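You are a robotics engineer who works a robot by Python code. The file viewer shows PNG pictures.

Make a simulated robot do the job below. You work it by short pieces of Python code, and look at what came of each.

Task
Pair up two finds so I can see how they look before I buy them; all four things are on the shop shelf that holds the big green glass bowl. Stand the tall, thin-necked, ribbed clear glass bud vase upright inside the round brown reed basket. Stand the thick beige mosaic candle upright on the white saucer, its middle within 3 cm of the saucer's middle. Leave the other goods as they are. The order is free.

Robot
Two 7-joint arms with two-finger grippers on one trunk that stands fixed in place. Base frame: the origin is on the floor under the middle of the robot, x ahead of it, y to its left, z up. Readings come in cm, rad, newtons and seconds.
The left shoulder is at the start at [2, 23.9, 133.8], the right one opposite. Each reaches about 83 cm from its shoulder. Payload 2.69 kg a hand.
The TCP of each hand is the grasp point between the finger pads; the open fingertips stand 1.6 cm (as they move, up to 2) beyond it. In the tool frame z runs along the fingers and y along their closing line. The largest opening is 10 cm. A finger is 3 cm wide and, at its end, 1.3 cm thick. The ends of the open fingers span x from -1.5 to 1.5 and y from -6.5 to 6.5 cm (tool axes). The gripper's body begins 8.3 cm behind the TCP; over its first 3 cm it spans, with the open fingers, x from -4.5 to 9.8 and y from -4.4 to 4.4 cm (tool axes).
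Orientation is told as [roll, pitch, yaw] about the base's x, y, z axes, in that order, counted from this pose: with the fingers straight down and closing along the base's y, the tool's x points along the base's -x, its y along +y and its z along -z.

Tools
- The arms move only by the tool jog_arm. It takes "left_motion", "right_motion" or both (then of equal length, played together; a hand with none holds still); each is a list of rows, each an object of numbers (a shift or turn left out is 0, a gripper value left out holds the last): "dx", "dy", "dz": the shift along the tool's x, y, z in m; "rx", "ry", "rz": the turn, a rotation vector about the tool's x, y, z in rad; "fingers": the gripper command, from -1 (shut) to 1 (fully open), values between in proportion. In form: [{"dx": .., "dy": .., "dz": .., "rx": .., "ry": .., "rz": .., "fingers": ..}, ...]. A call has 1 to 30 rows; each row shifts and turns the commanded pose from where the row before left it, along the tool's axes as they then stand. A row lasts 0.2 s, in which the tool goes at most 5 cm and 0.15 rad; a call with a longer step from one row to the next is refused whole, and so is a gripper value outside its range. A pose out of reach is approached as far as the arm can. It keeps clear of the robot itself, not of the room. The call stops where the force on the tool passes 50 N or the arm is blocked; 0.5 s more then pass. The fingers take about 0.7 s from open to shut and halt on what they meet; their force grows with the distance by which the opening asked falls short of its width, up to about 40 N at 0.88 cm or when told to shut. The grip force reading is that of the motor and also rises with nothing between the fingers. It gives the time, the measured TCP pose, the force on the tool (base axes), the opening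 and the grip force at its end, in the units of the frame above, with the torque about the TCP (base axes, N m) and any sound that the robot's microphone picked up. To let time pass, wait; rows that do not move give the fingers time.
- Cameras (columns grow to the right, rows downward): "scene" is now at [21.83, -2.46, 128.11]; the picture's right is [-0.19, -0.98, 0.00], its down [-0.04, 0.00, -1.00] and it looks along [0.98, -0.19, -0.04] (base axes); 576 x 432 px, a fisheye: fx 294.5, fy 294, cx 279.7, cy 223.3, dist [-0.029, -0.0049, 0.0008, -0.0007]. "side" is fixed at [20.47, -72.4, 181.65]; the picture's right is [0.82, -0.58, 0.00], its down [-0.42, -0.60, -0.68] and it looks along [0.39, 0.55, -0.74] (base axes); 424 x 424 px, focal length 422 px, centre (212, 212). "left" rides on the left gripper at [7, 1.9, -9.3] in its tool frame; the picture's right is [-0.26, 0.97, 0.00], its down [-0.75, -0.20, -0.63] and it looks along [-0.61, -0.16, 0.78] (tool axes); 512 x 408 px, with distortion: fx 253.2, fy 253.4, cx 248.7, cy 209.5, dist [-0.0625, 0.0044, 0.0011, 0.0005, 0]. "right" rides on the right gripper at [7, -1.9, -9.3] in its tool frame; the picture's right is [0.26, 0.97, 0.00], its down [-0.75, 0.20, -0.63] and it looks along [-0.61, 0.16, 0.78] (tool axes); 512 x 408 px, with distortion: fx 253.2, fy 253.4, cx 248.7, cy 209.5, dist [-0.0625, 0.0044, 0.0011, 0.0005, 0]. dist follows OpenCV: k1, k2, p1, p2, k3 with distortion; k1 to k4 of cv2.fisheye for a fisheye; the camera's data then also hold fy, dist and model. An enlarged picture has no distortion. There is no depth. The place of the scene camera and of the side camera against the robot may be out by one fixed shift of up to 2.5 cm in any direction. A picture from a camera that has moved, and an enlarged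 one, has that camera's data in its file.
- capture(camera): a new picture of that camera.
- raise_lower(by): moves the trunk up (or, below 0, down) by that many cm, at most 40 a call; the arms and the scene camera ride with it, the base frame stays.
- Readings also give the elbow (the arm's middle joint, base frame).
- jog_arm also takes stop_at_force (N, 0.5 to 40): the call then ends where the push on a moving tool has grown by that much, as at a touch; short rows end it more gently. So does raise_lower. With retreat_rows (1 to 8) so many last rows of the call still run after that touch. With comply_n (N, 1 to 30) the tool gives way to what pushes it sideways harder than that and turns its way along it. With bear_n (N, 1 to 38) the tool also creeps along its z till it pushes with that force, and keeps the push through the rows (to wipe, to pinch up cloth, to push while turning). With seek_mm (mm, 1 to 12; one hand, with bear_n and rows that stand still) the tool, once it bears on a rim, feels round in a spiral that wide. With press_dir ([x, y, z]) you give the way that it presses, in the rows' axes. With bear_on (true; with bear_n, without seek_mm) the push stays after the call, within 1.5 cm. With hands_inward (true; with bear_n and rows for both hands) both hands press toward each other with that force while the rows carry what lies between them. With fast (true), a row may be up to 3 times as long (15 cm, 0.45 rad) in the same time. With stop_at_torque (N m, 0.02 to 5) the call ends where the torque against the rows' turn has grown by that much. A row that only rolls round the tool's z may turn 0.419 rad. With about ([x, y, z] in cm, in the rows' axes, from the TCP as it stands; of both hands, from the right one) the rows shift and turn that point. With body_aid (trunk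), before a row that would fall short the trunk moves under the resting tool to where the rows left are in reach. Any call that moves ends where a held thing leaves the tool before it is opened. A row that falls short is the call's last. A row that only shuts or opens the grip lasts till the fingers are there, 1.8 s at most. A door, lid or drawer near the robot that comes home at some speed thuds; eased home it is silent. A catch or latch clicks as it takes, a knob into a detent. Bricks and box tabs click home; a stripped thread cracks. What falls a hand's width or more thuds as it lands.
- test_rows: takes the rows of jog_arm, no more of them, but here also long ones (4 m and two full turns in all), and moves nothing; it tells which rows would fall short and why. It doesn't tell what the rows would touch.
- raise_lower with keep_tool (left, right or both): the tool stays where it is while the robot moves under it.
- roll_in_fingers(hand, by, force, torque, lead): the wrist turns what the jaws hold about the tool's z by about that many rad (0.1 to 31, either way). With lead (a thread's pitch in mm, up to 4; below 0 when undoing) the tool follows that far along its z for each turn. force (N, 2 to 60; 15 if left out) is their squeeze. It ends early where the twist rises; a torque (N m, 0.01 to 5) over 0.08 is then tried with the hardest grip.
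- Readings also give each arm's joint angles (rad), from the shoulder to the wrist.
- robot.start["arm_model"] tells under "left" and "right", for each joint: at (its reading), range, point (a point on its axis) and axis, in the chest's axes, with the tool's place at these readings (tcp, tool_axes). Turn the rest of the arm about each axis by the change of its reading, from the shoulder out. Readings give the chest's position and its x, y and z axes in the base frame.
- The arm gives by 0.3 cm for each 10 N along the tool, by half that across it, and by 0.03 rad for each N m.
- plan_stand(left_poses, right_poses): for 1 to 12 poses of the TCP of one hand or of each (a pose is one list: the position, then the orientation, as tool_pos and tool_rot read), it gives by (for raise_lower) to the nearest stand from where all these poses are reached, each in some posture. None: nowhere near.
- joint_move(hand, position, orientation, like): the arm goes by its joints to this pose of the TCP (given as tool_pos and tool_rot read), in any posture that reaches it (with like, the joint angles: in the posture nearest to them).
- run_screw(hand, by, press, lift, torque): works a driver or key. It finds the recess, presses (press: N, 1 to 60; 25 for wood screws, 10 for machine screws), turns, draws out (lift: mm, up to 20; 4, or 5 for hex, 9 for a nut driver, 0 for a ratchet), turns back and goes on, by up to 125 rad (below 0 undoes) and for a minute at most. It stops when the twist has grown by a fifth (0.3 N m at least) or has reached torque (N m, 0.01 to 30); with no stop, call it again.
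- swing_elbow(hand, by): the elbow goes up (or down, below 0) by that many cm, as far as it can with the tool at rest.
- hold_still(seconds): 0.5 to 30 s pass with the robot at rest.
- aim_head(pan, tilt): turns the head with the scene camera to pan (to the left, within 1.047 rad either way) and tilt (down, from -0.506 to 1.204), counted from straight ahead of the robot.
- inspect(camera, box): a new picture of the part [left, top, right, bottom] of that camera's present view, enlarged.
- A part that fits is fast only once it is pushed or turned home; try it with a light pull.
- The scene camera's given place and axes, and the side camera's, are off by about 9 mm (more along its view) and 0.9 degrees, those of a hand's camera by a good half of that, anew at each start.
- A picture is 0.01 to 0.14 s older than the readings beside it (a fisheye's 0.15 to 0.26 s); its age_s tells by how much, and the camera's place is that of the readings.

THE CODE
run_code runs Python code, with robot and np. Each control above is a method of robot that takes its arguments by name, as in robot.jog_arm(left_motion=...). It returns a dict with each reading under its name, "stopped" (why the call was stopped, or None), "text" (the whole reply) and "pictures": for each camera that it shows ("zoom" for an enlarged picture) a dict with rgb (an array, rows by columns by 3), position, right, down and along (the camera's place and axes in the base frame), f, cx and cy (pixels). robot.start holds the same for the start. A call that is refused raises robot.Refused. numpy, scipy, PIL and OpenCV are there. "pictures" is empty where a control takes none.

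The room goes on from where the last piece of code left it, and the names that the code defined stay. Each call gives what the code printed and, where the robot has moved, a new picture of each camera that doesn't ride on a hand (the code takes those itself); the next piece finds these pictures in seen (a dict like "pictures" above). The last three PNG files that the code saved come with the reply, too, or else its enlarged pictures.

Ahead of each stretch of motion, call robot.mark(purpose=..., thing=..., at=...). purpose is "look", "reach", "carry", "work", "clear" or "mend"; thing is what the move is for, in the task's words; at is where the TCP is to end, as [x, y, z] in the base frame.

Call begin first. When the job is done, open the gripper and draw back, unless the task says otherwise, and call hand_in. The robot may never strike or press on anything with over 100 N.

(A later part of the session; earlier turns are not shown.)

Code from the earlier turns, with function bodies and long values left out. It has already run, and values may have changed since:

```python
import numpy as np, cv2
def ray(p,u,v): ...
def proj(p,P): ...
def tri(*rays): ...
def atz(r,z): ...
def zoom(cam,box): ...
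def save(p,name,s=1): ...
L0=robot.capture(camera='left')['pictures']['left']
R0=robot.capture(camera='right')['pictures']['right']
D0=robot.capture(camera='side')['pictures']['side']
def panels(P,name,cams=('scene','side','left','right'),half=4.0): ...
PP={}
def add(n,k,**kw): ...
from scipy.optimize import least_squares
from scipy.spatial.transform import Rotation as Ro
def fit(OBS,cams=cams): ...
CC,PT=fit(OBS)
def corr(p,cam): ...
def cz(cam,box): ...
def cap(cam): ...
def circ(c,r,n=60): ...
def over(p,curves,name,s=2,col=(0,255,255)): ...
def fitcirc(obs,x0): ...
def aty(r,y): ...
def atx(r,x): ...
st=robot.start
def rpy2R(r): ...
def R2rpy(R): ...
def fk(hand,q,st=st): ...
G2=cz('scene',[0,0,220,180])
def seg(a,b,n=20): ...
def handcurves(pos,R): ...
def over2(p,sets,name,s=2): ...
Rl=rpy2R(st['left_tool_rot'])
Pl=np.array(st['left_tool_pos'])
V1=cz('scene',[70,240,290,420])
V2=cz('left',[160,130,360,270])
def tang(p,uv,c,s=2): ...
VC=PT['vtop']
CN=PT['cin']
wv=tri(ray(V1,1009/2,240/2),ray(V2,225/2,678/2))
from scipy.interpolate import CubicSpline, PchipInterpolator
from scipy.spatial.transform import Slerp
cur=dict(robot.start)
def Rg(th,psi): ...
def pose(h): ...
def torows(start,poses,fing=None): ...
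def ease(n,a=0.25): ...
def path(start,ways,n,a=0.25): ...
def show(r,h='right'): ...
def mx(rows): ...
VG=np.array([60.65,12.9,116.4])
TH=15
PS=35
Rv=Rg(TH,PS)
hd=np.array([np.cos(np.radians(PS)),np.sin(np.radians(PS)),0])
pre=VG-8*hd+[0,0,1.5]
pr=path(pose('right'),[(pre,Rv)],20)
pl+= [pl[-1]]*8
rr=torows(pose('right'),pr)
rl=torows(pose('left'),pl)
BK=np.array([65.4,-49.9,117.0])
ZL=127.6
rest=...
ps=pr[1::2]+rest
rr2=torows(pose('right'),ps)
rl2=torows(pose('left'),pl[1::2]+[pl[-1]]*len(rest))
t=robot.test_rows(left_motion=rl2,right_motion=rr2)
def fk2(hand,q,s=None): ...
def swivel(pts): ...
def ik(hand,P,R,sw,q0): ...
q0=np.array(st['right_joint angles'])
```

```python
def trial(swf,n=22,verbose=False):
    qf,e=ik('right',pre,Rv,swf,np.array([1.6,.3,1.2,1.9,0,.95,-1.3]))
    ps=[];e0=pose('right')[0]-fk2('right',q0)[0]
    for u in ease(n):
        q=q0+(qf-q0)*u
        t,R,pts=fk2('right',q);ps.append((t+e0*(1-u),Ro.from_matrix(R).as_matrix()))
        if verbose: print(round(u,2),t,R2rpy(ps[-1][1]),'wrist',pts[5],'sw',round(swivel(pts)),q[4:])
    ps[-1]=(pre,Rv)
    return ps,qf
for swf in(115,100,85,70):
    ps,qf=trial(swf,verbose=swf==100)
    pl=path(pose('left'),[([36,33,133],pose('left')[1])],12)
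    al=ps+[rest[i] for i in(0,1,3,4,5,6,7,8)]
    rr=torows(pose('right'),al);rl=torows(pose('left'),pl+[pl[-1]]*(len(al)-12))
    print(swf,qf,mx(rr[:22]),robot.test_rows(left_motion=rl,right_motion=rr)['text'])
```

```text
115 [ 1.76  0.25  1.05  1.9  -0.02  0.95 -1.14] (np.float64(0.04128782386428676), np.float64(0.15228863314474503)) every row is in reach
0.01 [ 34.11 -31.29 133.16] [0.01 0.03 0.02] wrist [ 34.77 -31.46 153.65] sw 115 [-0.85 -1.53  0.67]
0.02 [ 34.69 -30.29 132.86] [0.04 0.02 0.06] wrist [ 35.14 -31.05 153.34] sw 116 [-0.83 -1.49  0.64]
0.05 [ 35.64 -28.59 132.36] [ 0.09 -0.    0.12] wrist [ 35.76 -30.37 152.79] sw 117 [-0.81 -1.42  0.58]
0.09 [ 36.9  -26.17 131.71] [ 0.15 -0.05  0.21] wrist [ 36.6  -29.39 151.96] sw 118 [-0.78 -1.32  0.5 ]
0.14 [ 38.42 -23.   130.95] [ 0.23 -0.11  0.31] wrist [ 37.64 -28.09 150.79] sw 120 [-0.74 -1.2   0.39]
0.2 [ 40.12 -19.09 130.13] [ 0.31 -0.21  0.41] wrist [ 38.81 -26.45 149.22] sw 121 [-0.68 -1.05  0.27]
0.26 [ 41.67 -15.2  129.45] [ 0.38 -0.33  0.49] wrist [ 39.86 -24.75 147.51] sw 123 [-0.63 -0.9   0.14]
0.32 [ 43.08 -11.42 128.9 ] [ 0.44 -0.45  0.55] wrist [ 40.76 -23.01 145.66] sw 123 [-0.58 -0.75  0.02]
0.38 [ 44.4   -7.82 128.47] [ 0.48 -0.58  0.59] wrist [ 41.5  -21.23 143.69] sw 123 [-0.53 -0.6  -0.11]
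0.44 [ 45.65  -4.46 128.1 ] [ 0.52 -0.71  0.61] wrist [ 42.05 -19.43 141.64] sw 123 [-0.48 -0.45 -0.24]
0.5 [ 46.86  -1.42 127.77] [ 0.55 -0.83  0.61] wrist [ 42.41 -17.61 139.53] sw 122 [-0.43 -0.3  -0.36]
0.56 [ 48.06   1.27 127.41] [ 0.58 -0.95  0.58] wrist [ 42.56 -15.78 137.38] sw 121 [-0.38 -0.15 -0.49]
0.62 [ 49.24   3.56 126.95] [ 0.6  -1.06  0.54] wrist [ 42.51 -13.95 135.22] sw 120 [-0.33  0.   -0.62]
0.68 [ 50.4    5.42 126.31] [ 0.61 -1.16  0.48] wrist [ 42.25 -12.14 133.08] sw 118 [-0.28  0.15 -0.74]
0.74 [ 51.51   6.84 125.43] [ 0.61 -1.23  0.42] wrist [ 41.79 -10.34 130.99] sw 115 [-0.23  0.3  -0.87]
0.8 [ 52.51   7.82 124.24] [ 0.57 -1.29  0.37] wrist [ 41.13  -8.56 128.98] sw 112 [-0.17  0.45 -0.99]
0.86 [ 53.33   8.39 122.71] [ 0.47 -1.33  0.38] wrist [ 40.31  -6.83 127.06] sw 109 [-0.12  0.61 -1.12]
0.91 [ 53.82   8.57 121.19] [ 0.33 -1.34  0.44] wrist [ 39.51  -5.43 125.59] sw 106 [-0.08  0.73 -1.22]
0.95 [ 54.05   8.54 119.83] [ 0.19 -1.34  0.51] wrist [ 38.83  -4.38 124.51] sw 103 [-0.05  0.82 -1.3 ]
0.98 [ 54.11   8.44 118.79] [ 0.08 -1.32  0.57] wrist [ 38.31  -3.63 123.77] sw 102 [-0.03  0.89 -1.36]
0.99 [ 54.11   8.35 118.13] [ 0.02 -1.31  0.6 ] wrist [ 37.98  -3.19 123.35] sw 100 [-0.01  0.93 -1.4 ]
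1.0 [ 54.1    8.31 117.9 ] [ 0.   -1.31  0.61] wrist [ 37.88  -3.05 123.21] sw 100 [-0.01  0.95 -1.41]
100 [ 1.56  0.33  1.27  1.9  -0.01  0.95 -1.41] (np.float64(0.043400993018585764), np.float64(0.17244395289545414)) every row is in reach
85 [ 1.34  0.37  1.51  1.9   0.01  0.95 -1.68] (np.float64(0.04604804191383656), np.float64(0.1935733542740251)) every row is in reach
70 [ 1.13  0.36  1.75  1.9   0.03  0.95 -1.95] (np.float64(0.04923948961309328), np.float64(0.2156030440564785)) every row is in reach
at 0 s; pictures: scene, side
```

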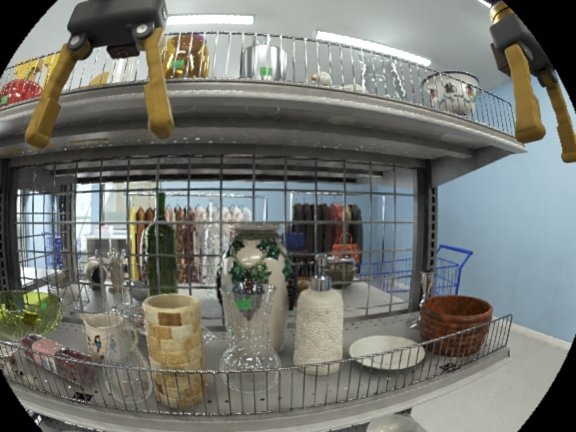

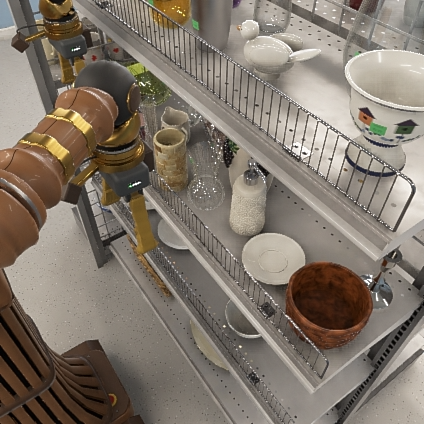

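```python
print('post foot',tri(ray(corr(D0,'side'),100,265),ray(corr(R0,'right'),400,124),ray(corr(L0,'left'),375,8)))
ps,qf=trial(105,26)
pl=path(pose('left'),[([36,33,133],pose('left')[1])],13)
rr=torows(pose('right'),ps,np.linspace(1,0.5,26));rl=torows(pose('left'),pl+[pl[-1]]*13)
for i,r in enumerate(rr):
    r.pop('fingers')
rr[14]['fingers']=0.5
print(mx(rr),mx(rl),robot.test_rows(left_motion=rl,right_motion=rr)['text'])
HP=np.array([[x,y,1.9] for x in(-1.5,1.5) for y in(-6.5,6.5)]+[[x,y,z] for x in(-4.5,9.8) for y in(-4.4,4.4) for z in(-8.3,-13)])
for P,R in ps[3::2]:
    w=P+HP@R.T;i=np.argmax(w[:,0]);j=np.argmin(w[:,2]);print(P,'front',w[i],'low',w[j])
```

```text
post foot (array([47.18, 65.73, -0.9 ]), [0.51, 0.54, 0.32])
(np.float64(0.036116309664938215), np.float64(0.14028941946391615)) (np.float64(0.02739144317852421), np.float64(0.0)) every row is in reach
[ 36.16 -27.8  132.12] front [ 41.23 -32.38 139.98] low [ 35.62 -34.2  129.51]
[ 38.64 -22.9  130.9 ] front [ 43.91 -27.73 138.47] low [ 39.31 -28.86 127.43]
[ 41.48 -16.46 129.62] front [ 46.79 -21.69 136.89] low [ 43.57 -21.48 125.32]
[ 43.96 -10.25 128.66] front [ 49.51 -12.78 125.36] low [ 47.24 -14.14 123.95]
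[ 46.19  -4.6  127.93] front [ 52.35  -6.2  125.17] low [ 50.42  -7.45 123.24]
[ 48.27   0.22 127.22] front [ 54.81  -0.95 125.24] low [ 44.37 -11.87 122.43]
[ 50.24   3.99 126.27] front [ 56.96   2.69 125.13] low [ 46.66  -7.36 119.73]
[ 52.04   6.6  124.78] front [ 58.7   4.7 124.4] low [ 48.3   -3.99 117.16]
[ 53.43   8.05 122.51] front [ 59.78   5.26 122.74] low [ 49.03  -1.99 114.49]
[ 54.04   8.42 120.15] front [ 59.98   4.9  120.79] low [ 48.78  -1.36 112.33]
[ 54.12   8.37 118.49] front [ 59.77   4.45 119.37] low [ 48.23  -1.31 111.02]
[ 54.1    8.31 117.9 ] front [ 59.65   4.26 118.86] low [ 47.98  -1.35 110.58]
at 0 s; pictures: scene, side
```

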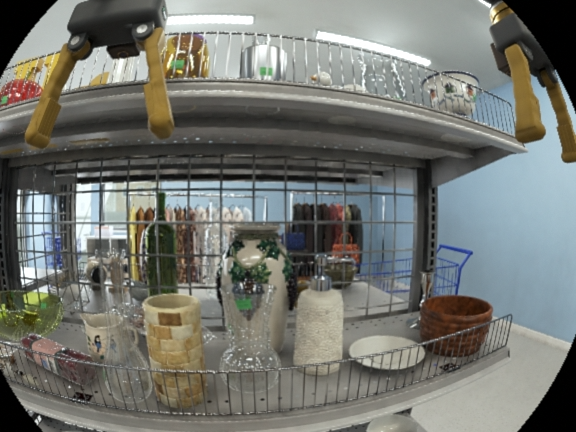

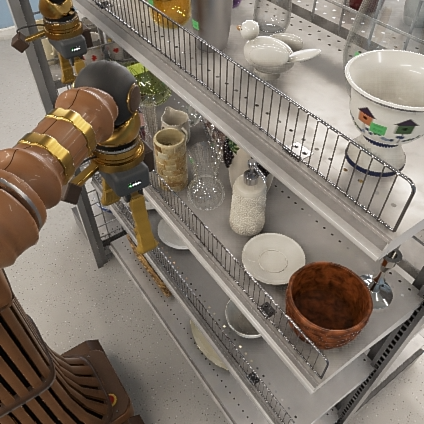

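```python
robot.mark(purpose='reach',thing='ribbed clear glass bud vase',at=[float(v) for v in VG])
cur=robot.jog_arm(left_motion=rl,right_motion=rr)
show(cur);show(cur,'left');print(pre,R2rpy(Rv))
def vasecurves(c,zb=97.6): return [circ([c[0],c[1],zb+h],r,40) for h,r in((22.8,2.2),(18.8,1.8),(12,1.9),(3,3.9))]
def candlecurves(c,zb=97.6): return [circ([c[0],c[1],zb+h],r,50) for h,r in((15.6,4.1),(0,4.2))]
H1=cap('right');H1l=cap('left')
cv_=vasecurves(VG)+candlecurves([61.4,4.5])+[seg([55.6,-59,105.5],[55.6,40,105.5],100)]
over2(H1,[(cv_,(0,255,255))],'H1.png');over2(H1l,[(cv_,(0,255,255))],'H1l.png')
```

```text
t 6.8 stopped None
  tool_pos [53.85, 8.23, 118.03]
  tool_rot [-0.02, -1.31, 0.626]
  wrist_force [-0.3, 0.3, 0.2]
  ft_torque [0.03, 0.01, -0.01]
  gripper_width 7.49
  gripper_force 0.1
  joint angles [2.185, -0.182, 0.546, 1.915, -0.051, 0.991, -0.353]
  elbow [29.23, -16.92, 149.74]
["left joints allow a turn about the tool's z of: [3.84, -2.443]", "right joints allow a turn about the tool's z of: [5.934, -0.175]", 'trunk travel left (down, up): [-56.4, 12.6]', 'chest position: [2.3, 0.07, 133.69]']
t 6.8 stopped None
  tool_pos [35.66, 33.19, 133.02]
  tool_rot [0.003, 0.0, -0.001]
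  wrist_force [0.0, -0.8, 0.7]
  ft_torque [0.01, 0.01, 0.01]
  gripper_width 9.99
  gripper_force 0.0
  joint angles [2.875, 1.03, 0.661, 2.012, -0.967, -1.618, 0.71]
  elbow [9.16, 50.73, 150.52]
["left joints allow a turn about the tool's z of: [3.84, -2.443]", "right joints allow a turn about the tool's z of: [5.934, -0.175]", 'trunk travel left (down, up): [-56.4, 12.6]', 'chest position: [2.3, 0.07, 133.69]']
[ 54.1    8.31 117.9 ] [ 0.   -1.31  0.61]
at 7 s; pictures: scene, side, H1.png, H1l.png
```

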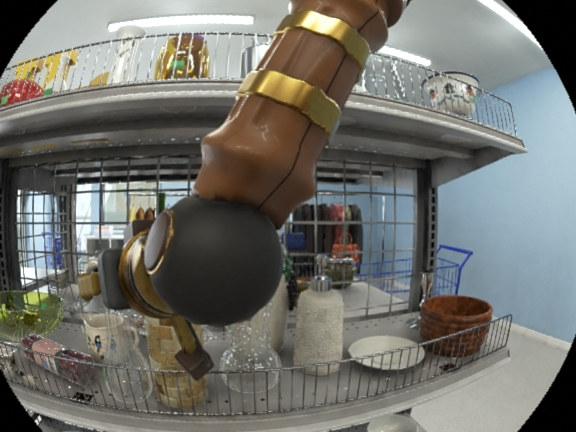

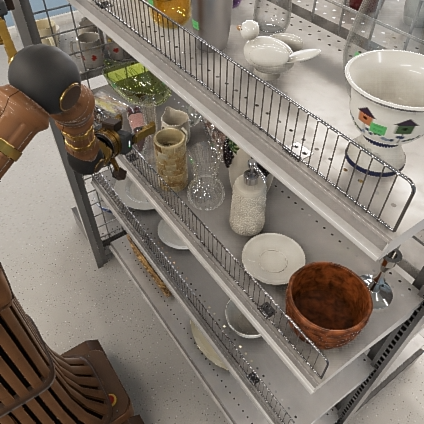

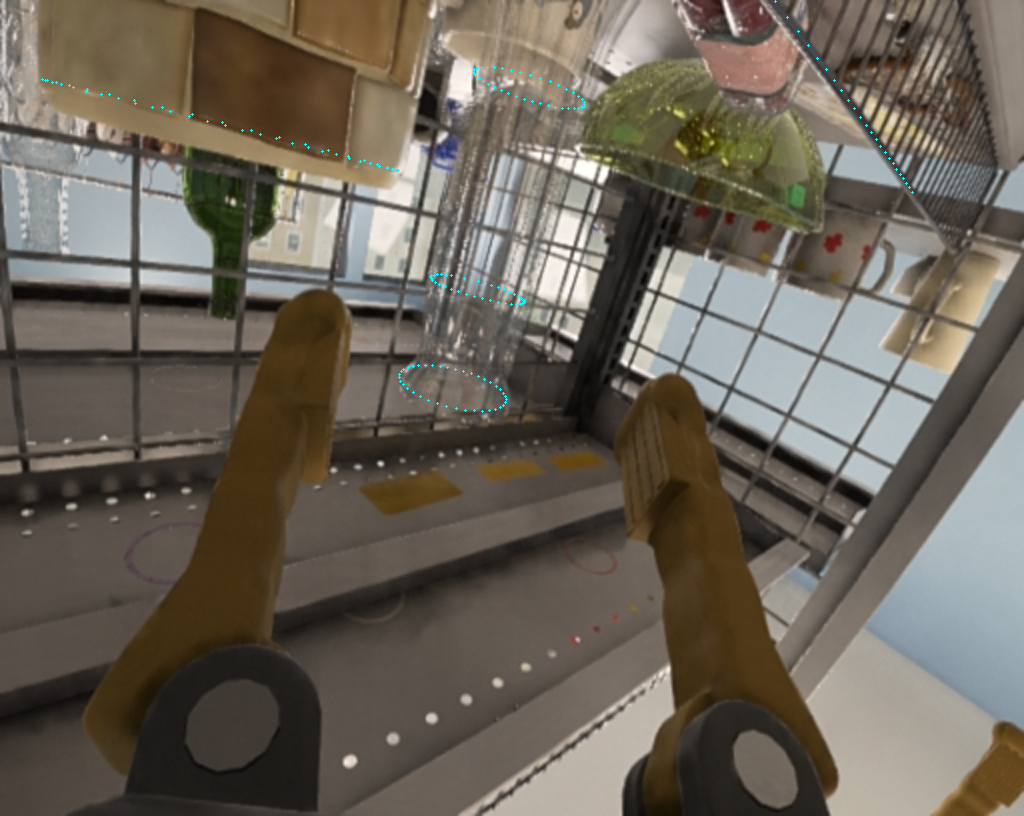

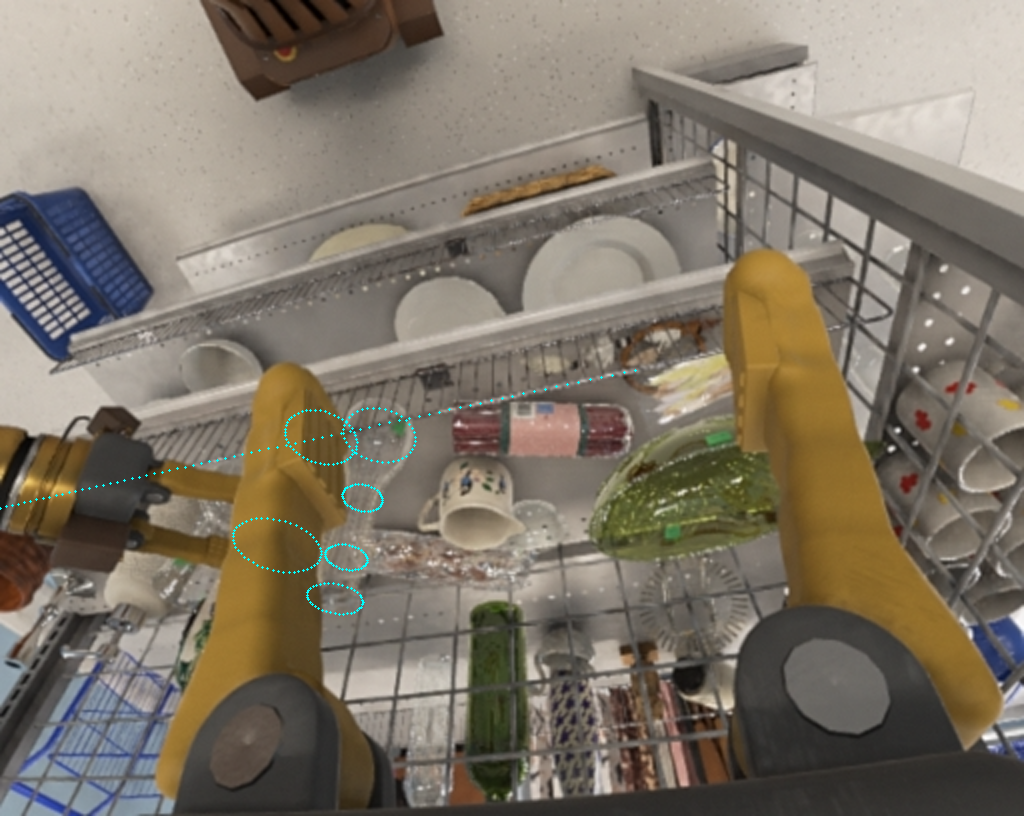

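```python
VG=np.array([60.8,12.95,116.6])
ps=path(pose('right'),[(VG,Rv)],7)
rr=torows(pose('right'),ps)
t=robot.test_rows(right_motion=rr)['text'];print(t)
assert 'every row' in t
cur=robot.jog_arm(right_motion=rr);show(cur)
if cur['stopped'] is None and np.linalg.norm(pose('right')[0]-VG)<0.5:
    cur=robot.jog_arm(right_motion=[{'fingers':-0.05},{'fingers':-0.25},{'fingers':-0.45},{}]);show(cur)
H2=cap('right');over2(H2,[(cv_,(0,255,255))],'H2.png')
D2=cz('side',[100,70,220,190]);over2(D2,[(cv_,(0,255,255))],'D2.png')
```

```text
every row is in reach
t 8.6 stopped None
  tool_pos [60.85, 13.05, 116.73]
  tool_rot [0.001, -1.317, 0.617]
  wrist_force [0.2, -0.6, -0.8]
  ft_torque [-0.01, 0.01, -0.01]
  gripper_width 7.49
  gripper_force 0.0
  joint angles [2.012, -0.232, 0.565, 1.517, -0.061, 0.764, -0.405]
  elbow [31.05, -14.91, 144.95]
["right joints allow a turn about the tool's z of: [5.061, -0.175]", 'trunk travel left (down, up): [-56.4, 12.6]', 'chest position: [2.35, 0.13, 133.81]']
t 10.4 stopped None
  tool_pos [60.83, 13.06, 116.74]
  tool_rot [-0.009, -1.307, 0.621]
  wrist_force [-0.2, 1.2, -1.8]
  ft_torque [0.0, -0.01, 0.01]
  gripper_width 2.84
  gripper_force 0.8
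  joint angles [2.019, -0.237, 0.564, 1.518, -0.047, 0.756, -0.408]
  elbow [30.92, -14.97, 144.93]
["right joints allow a turn about the tool's z of: [5.061, -0.175]", 'trunk travel left (down, up): [-56.4, 12.6]', 'chest position: [2.36, 0.12, 133.81]']
at 10 s; pictures: scene, side, H2.png, D2.png
```

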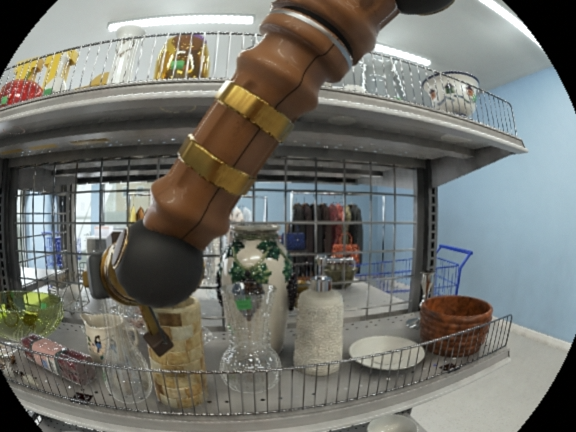

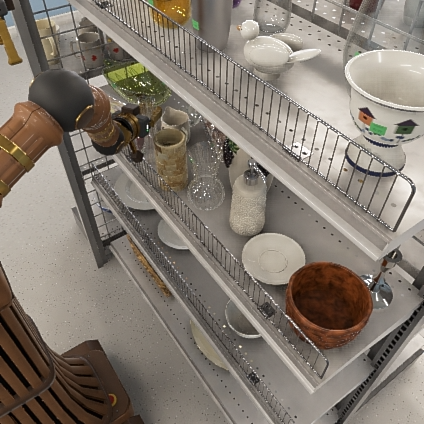

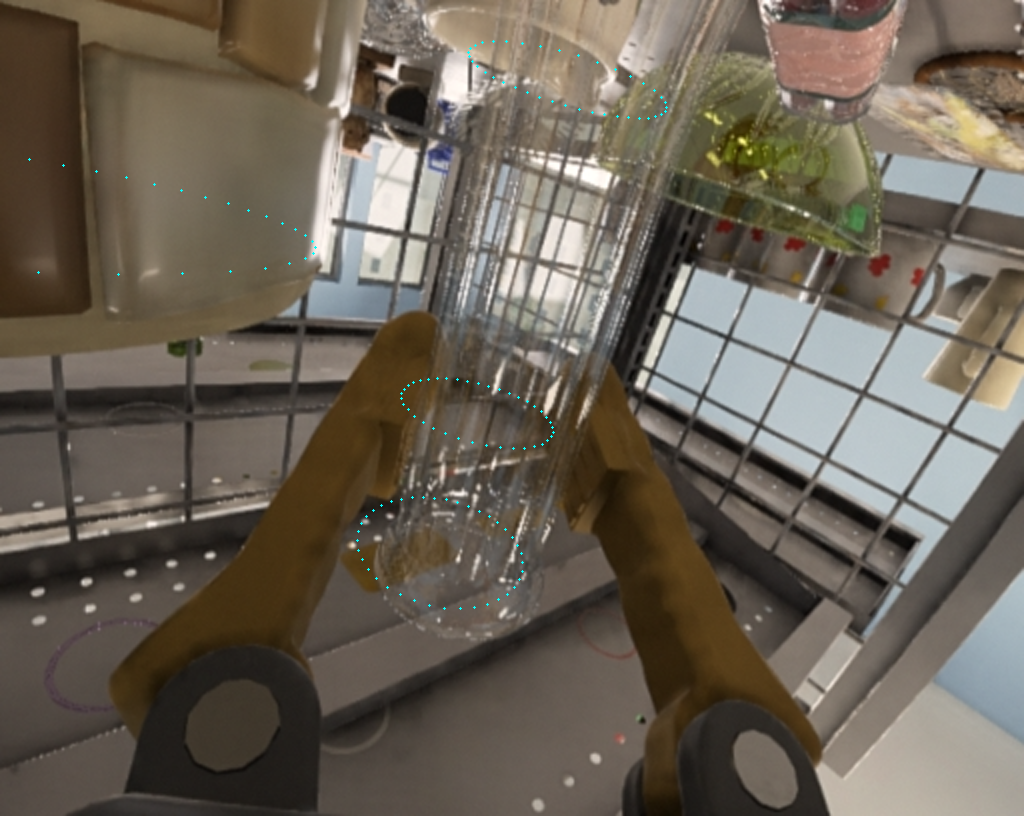

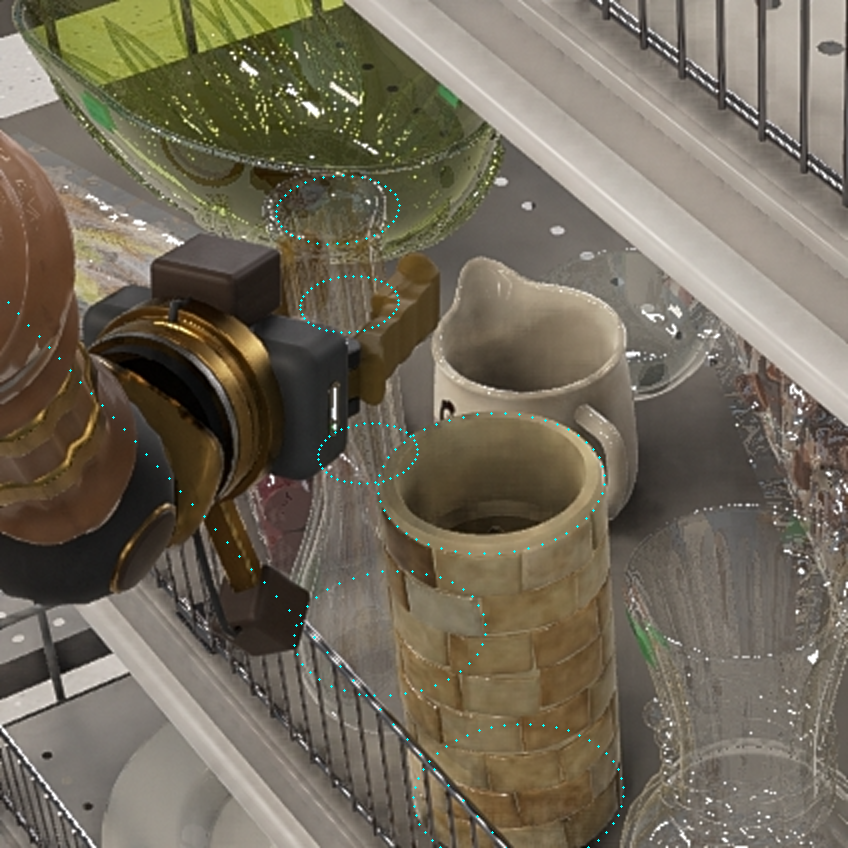

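```python
V3=cz('scene',[70,240,290,420])
cur=robot.jog_arm(right_motion=[{'fingers':-0.6},{},{}]);show(cur)
V4=cz('scene',[70,240,290,420])
save(np.hstack([v['rgb'][40:440,150:330] for v in(V1,V3,V4)]),'cmp.png',2.2)
H2=cap('right');over2(H2,[(cv_,(0,255,255))],'H2.png')
L2=cz('left',[130,185,270,325]);over2(L2,[(cv_,(0,255,255))],'L2.png')
```

```text
t 11.4 stopped None
  tool_pos [60.82, 13.01, 116.74]
  tool_rot [0.015, -1.313, 0.598]
  wrist_force [0.4, -0.1, 1.8]
  ft_torque [-0.01, 0.04, 0.0]
  gripper_width 2.84
  gripper_force 36.2
  joint angles [2.014, -0.232, 0.567, 1.518, -0.056, 0.764, -0.403]
  elbow [31.24, -15.08, 145.09]
["right joints allow a turn about the tool's z of: [5.061, -0.175]", 'trunk travel left (down, up): [-56.4, 12.6]', 'chest position: [2.33, 0.12, 133.82]']
at 11 s; pictures: scene, side, cmp.png, H2.png, L2.png
```

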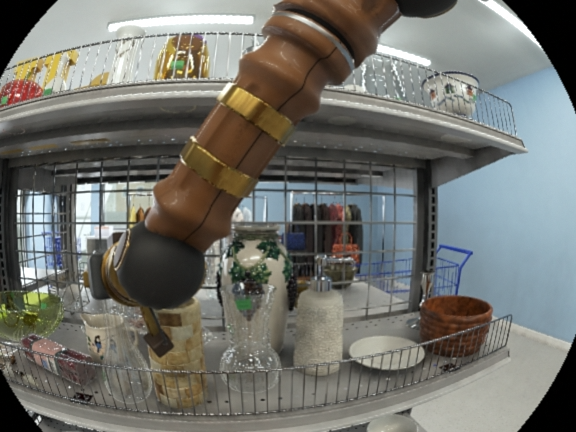

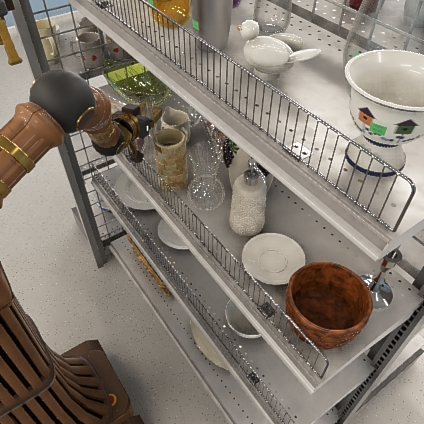

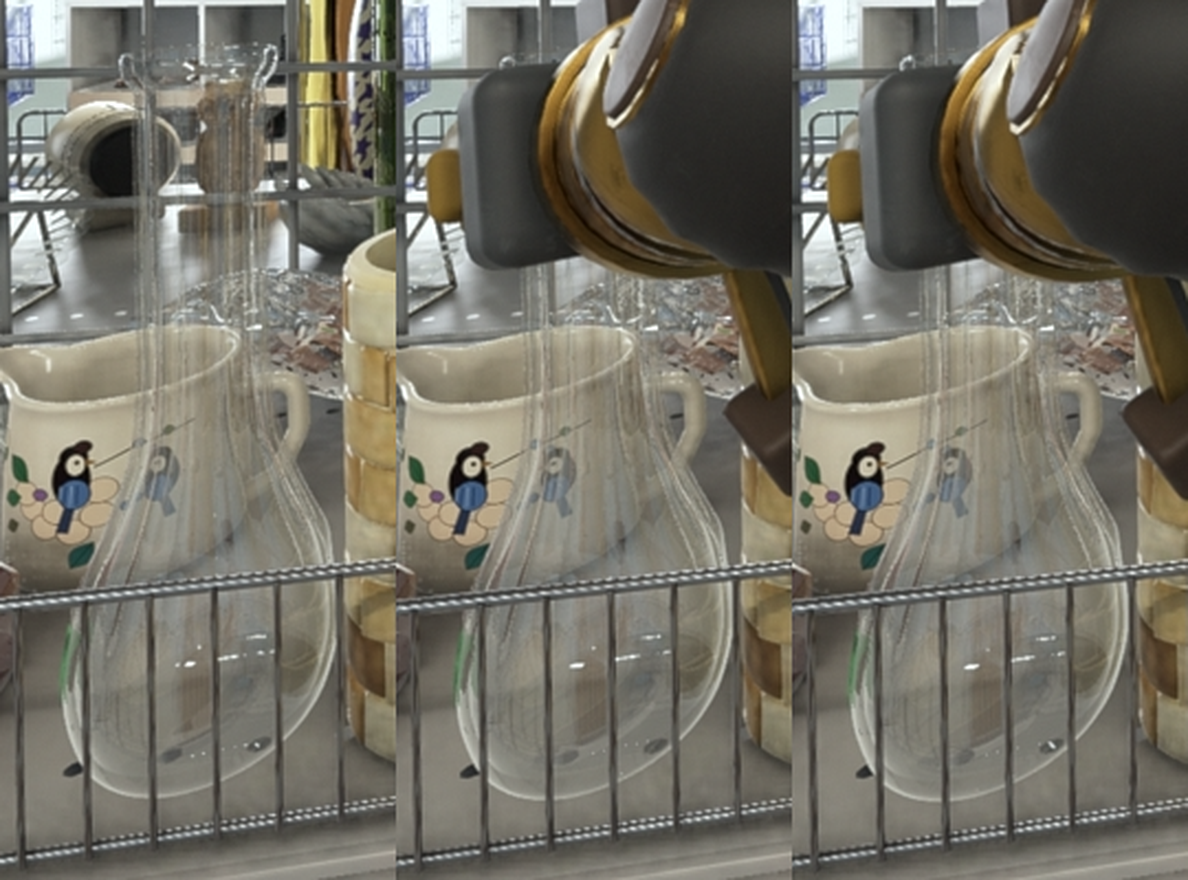

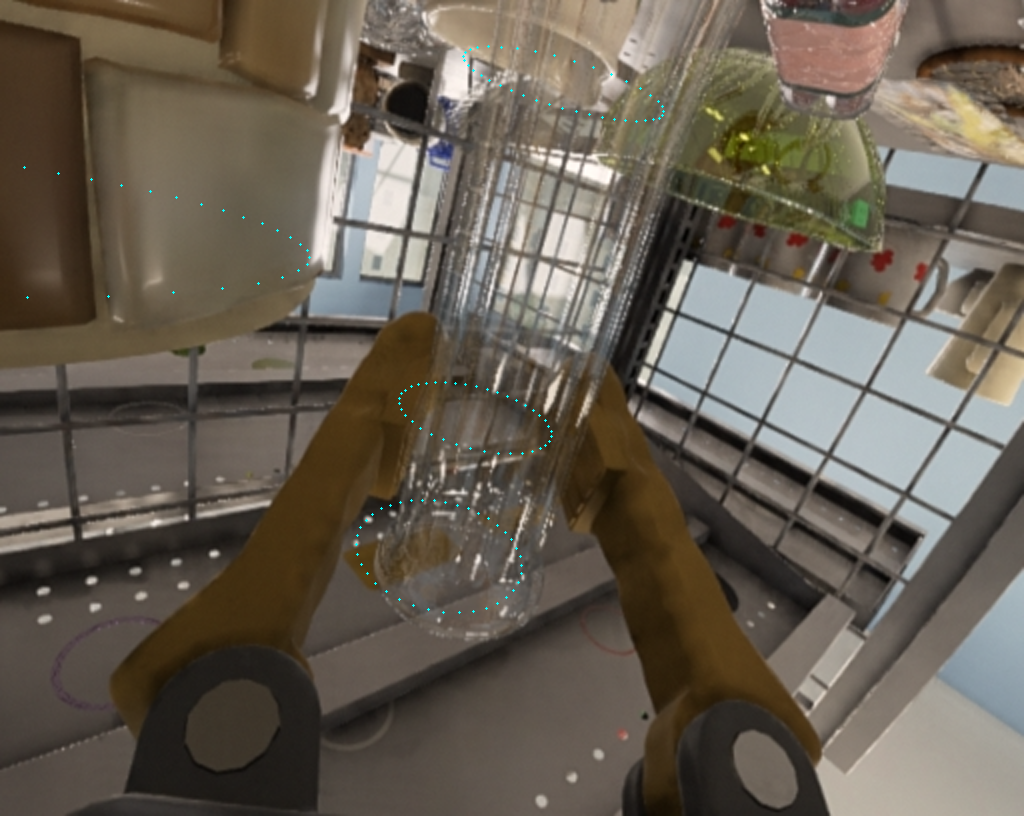

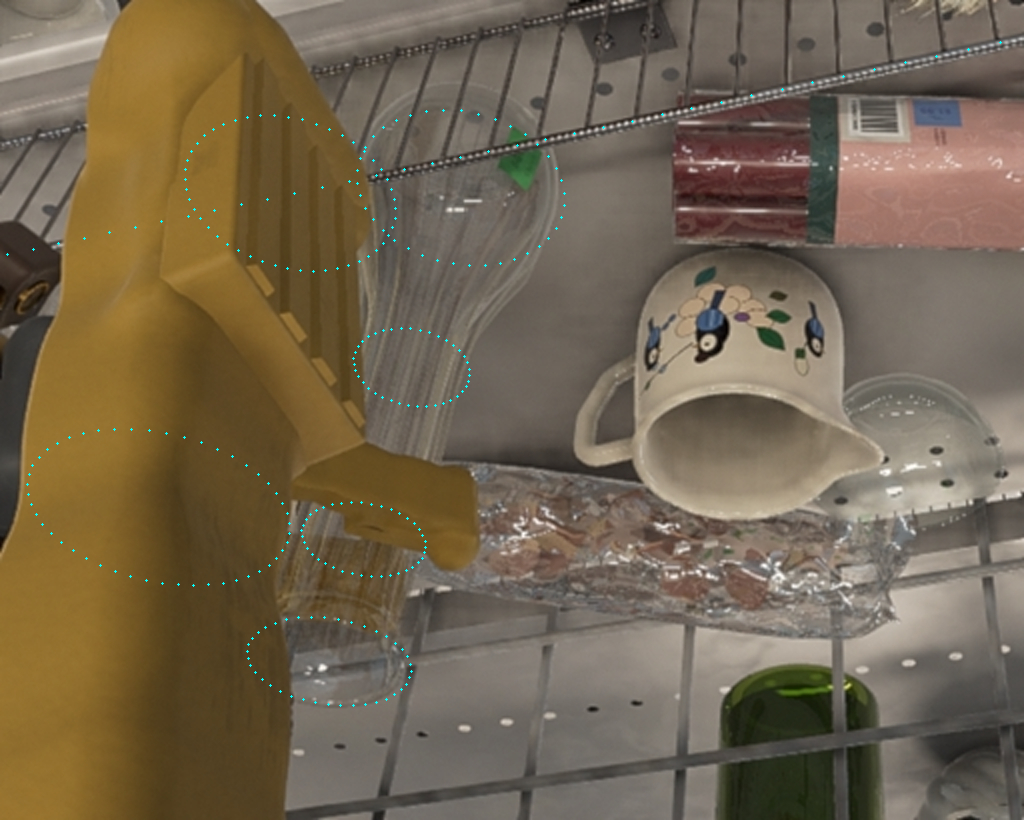

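```python
ZL=128.3
BK=np.array([65.9,-50.0,117.3])
ps=path(pose('right'),[([61.2,13.6,119.5],Rv),([61.0,13.8,ZL],Rv)],9)
rr=torows(pose('right'),ps)
ways=[([54.5,13.2,ZL],Rg(TH,36)),([51,6,ZL],Rg(TH,34)),([51.5,-5,ZL],Rg(TH,26)),([54.5,-20,ZL],Rg(TH,13)),([60.5,-37,ZL],Rg(TH,-2)),([BK[0],BK[1],ZL],Rg(TH,-12))]
t=robot.test_rows(right_motion=torows(pose('right'),ps+ways+[(BK,Rg(TH,-12))]))['text'];print(t)
assert 'every row' in t
robot.mark(purpose='carry',thing='ribbed clear glass bud vase',at=[float(v) for v in BK])
cur=robot.jog_arm(right_motion=rr);show(cur)
P=pose('right')[0];vc=vasecurves(P-0.6*hd,P[2]-19.1)
H3=cap('right');over2(H3,[(vc,(0,255,255))],'H3.png')
V5=cz('scene',[40,180,260,400]);over2(V5,[(vc,(0,255,255))],'V5.png',1.5)
D3=cz('side',[70,10,230,170]);over2(D3,[(vc,(0,255,255))],'D3.png')
```

```text
every row is in reach
t 13.6 stopped None
  tool_pos [60.81, 14.01, 128.06]
  tool_rot [-0.015, -1.31, 0.629]
  wrist_force [0.4, 0.2, -2.6]
  ft_torque [0.04, -0.07, 0.0]
  gripper_width 2.84
  gripper_force 36.1
  joint angles [2.302, -0.23, 0.614, 1.559, 0.091, 0.565, -0.398]
  elbow [26.6, -14.72, 152.83]
["right joints allow a turn about the tool's z of: [5.934, 0.0]", 'trunk travel left (down, up): [-56.4, 12.6]', 'chest position: [2.37, 0.14, 133.81]']
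at 14 s; pictures: scene, side, H3.png, V5.png, D3.png
```

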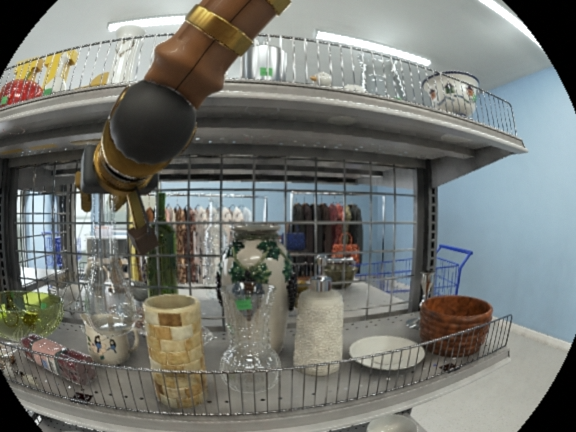

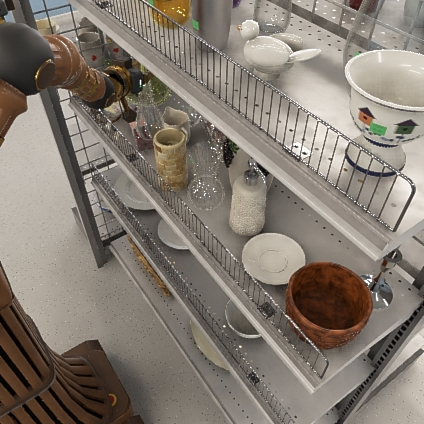

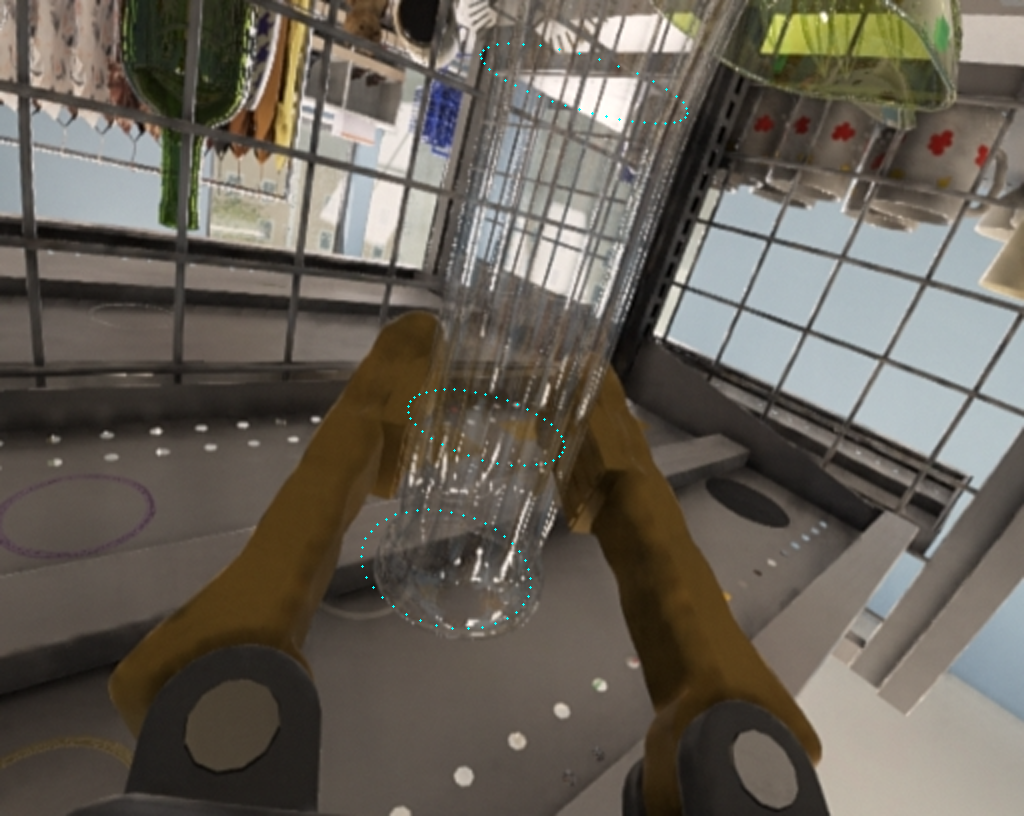

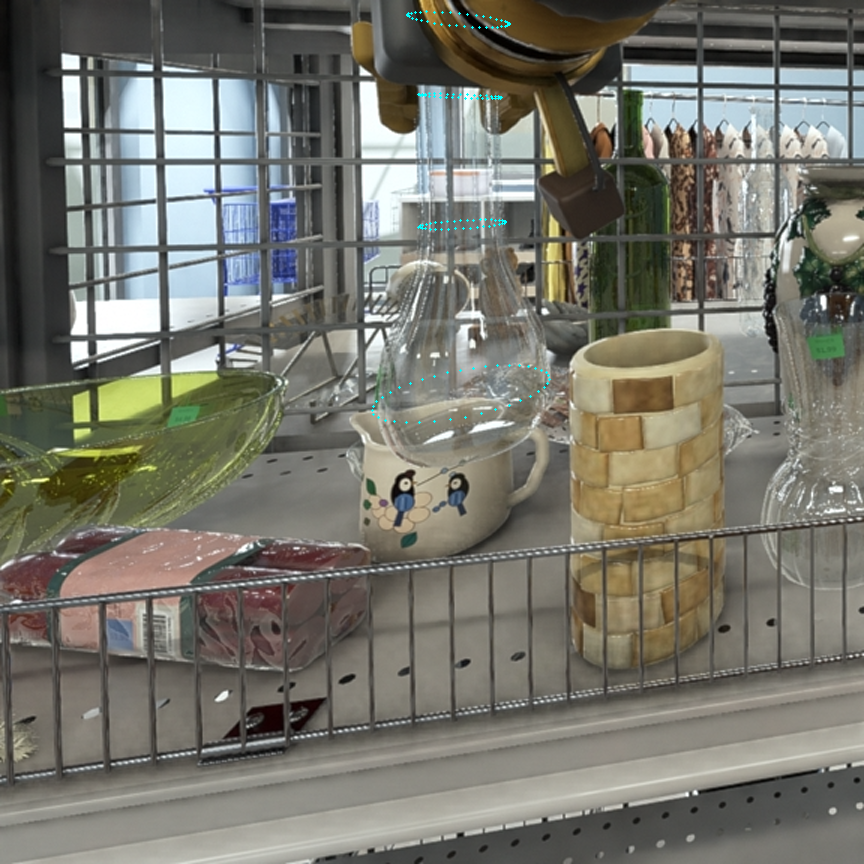

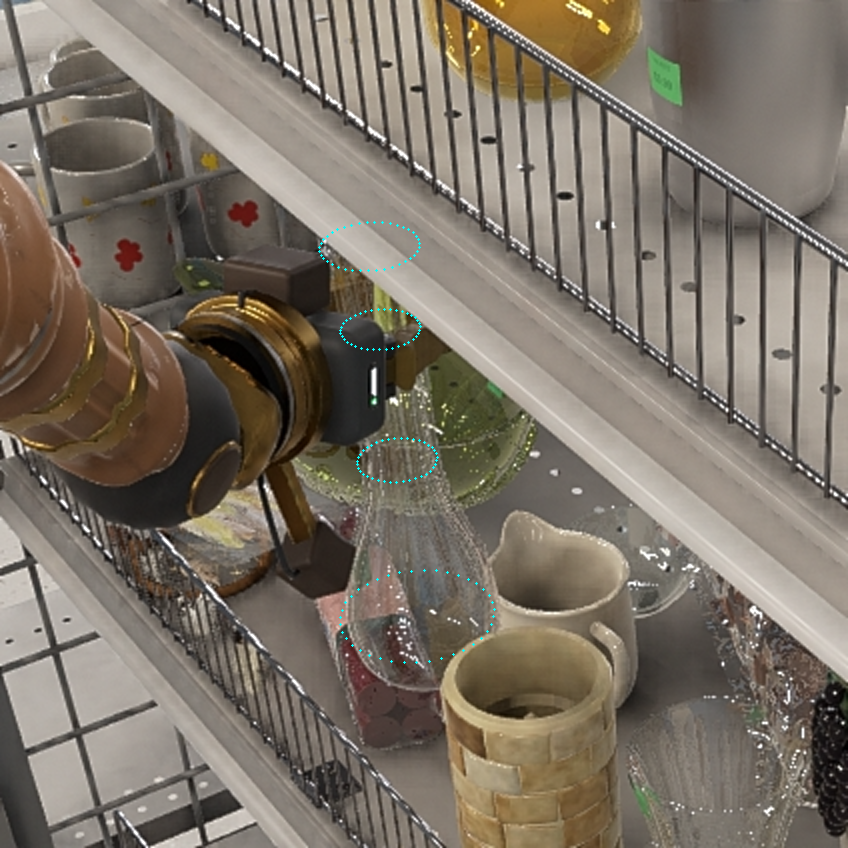

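```python
ps=path(pose('right'),ways,30,a=0.2)
rr=torows(pose('right'),ps)
print(mx(rr),'candle gap',min(np.linalg.norm(p[0][:2]-[61.4,4.5]) for p in ps)-8.1)
t=robot.test_rows(right_motion=rr)['text'];print(t)
assert 'every row' in t
cur=robot.jog_arm(right_motion=rr);show(cur)
def hdir():
    z=pose('right')[1][:,2].copy();z[2]=0;return z/np.linalg.norm(z)
P=pose('right')[0];vc=vasecurves(P-0.6*hdir(),P[2]-19.1)
bc=[circ([65.4,-49.9,106.5],8.36)]
H3=cap('right');over2(H3,[(vc,(0,255,255))],'H3.png')
V5=cz('scene',[350,190,540,380]);over2(V5,[(vc+bc,(0,255,255))],'V5.png',1.5)
D3=cz('side',[220,180,424,384]);over2(D3,[(vc+bc,(0,255,255))],'D3.png')
```

```text
(np.float64(0.035104019974684375), np.float64(0.044982502929507104)) candle gap 1.4509813687710533
every row is in reach
t 20.9 stopped None
  tool_pos [65.89, -50.13, 128.3]
  tool_rot [0.009, -1.303, -0.22]
  wrist_force [-0.5, 0.0, -1.8]
  ft_torque [0.04, -0.02, 0.01]
  gripper_width 2.84
  gripper_force 36.4
  joint angles [2.48, 0.663, -0.033, 1.59, -0.246, 0.478, -0.311]
  elbow [19.78, -43.77, 151.69]
["right joints allow a turn about the tool's z of: [5.411, -5.585]", 'trunk travel left (down, up): [-56.4, 12.6]', 'chest position: [2.31, 0.06, 133.71]']
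at 21 s; pictures: scene, side, H3.png, V5.png, D3.png
```

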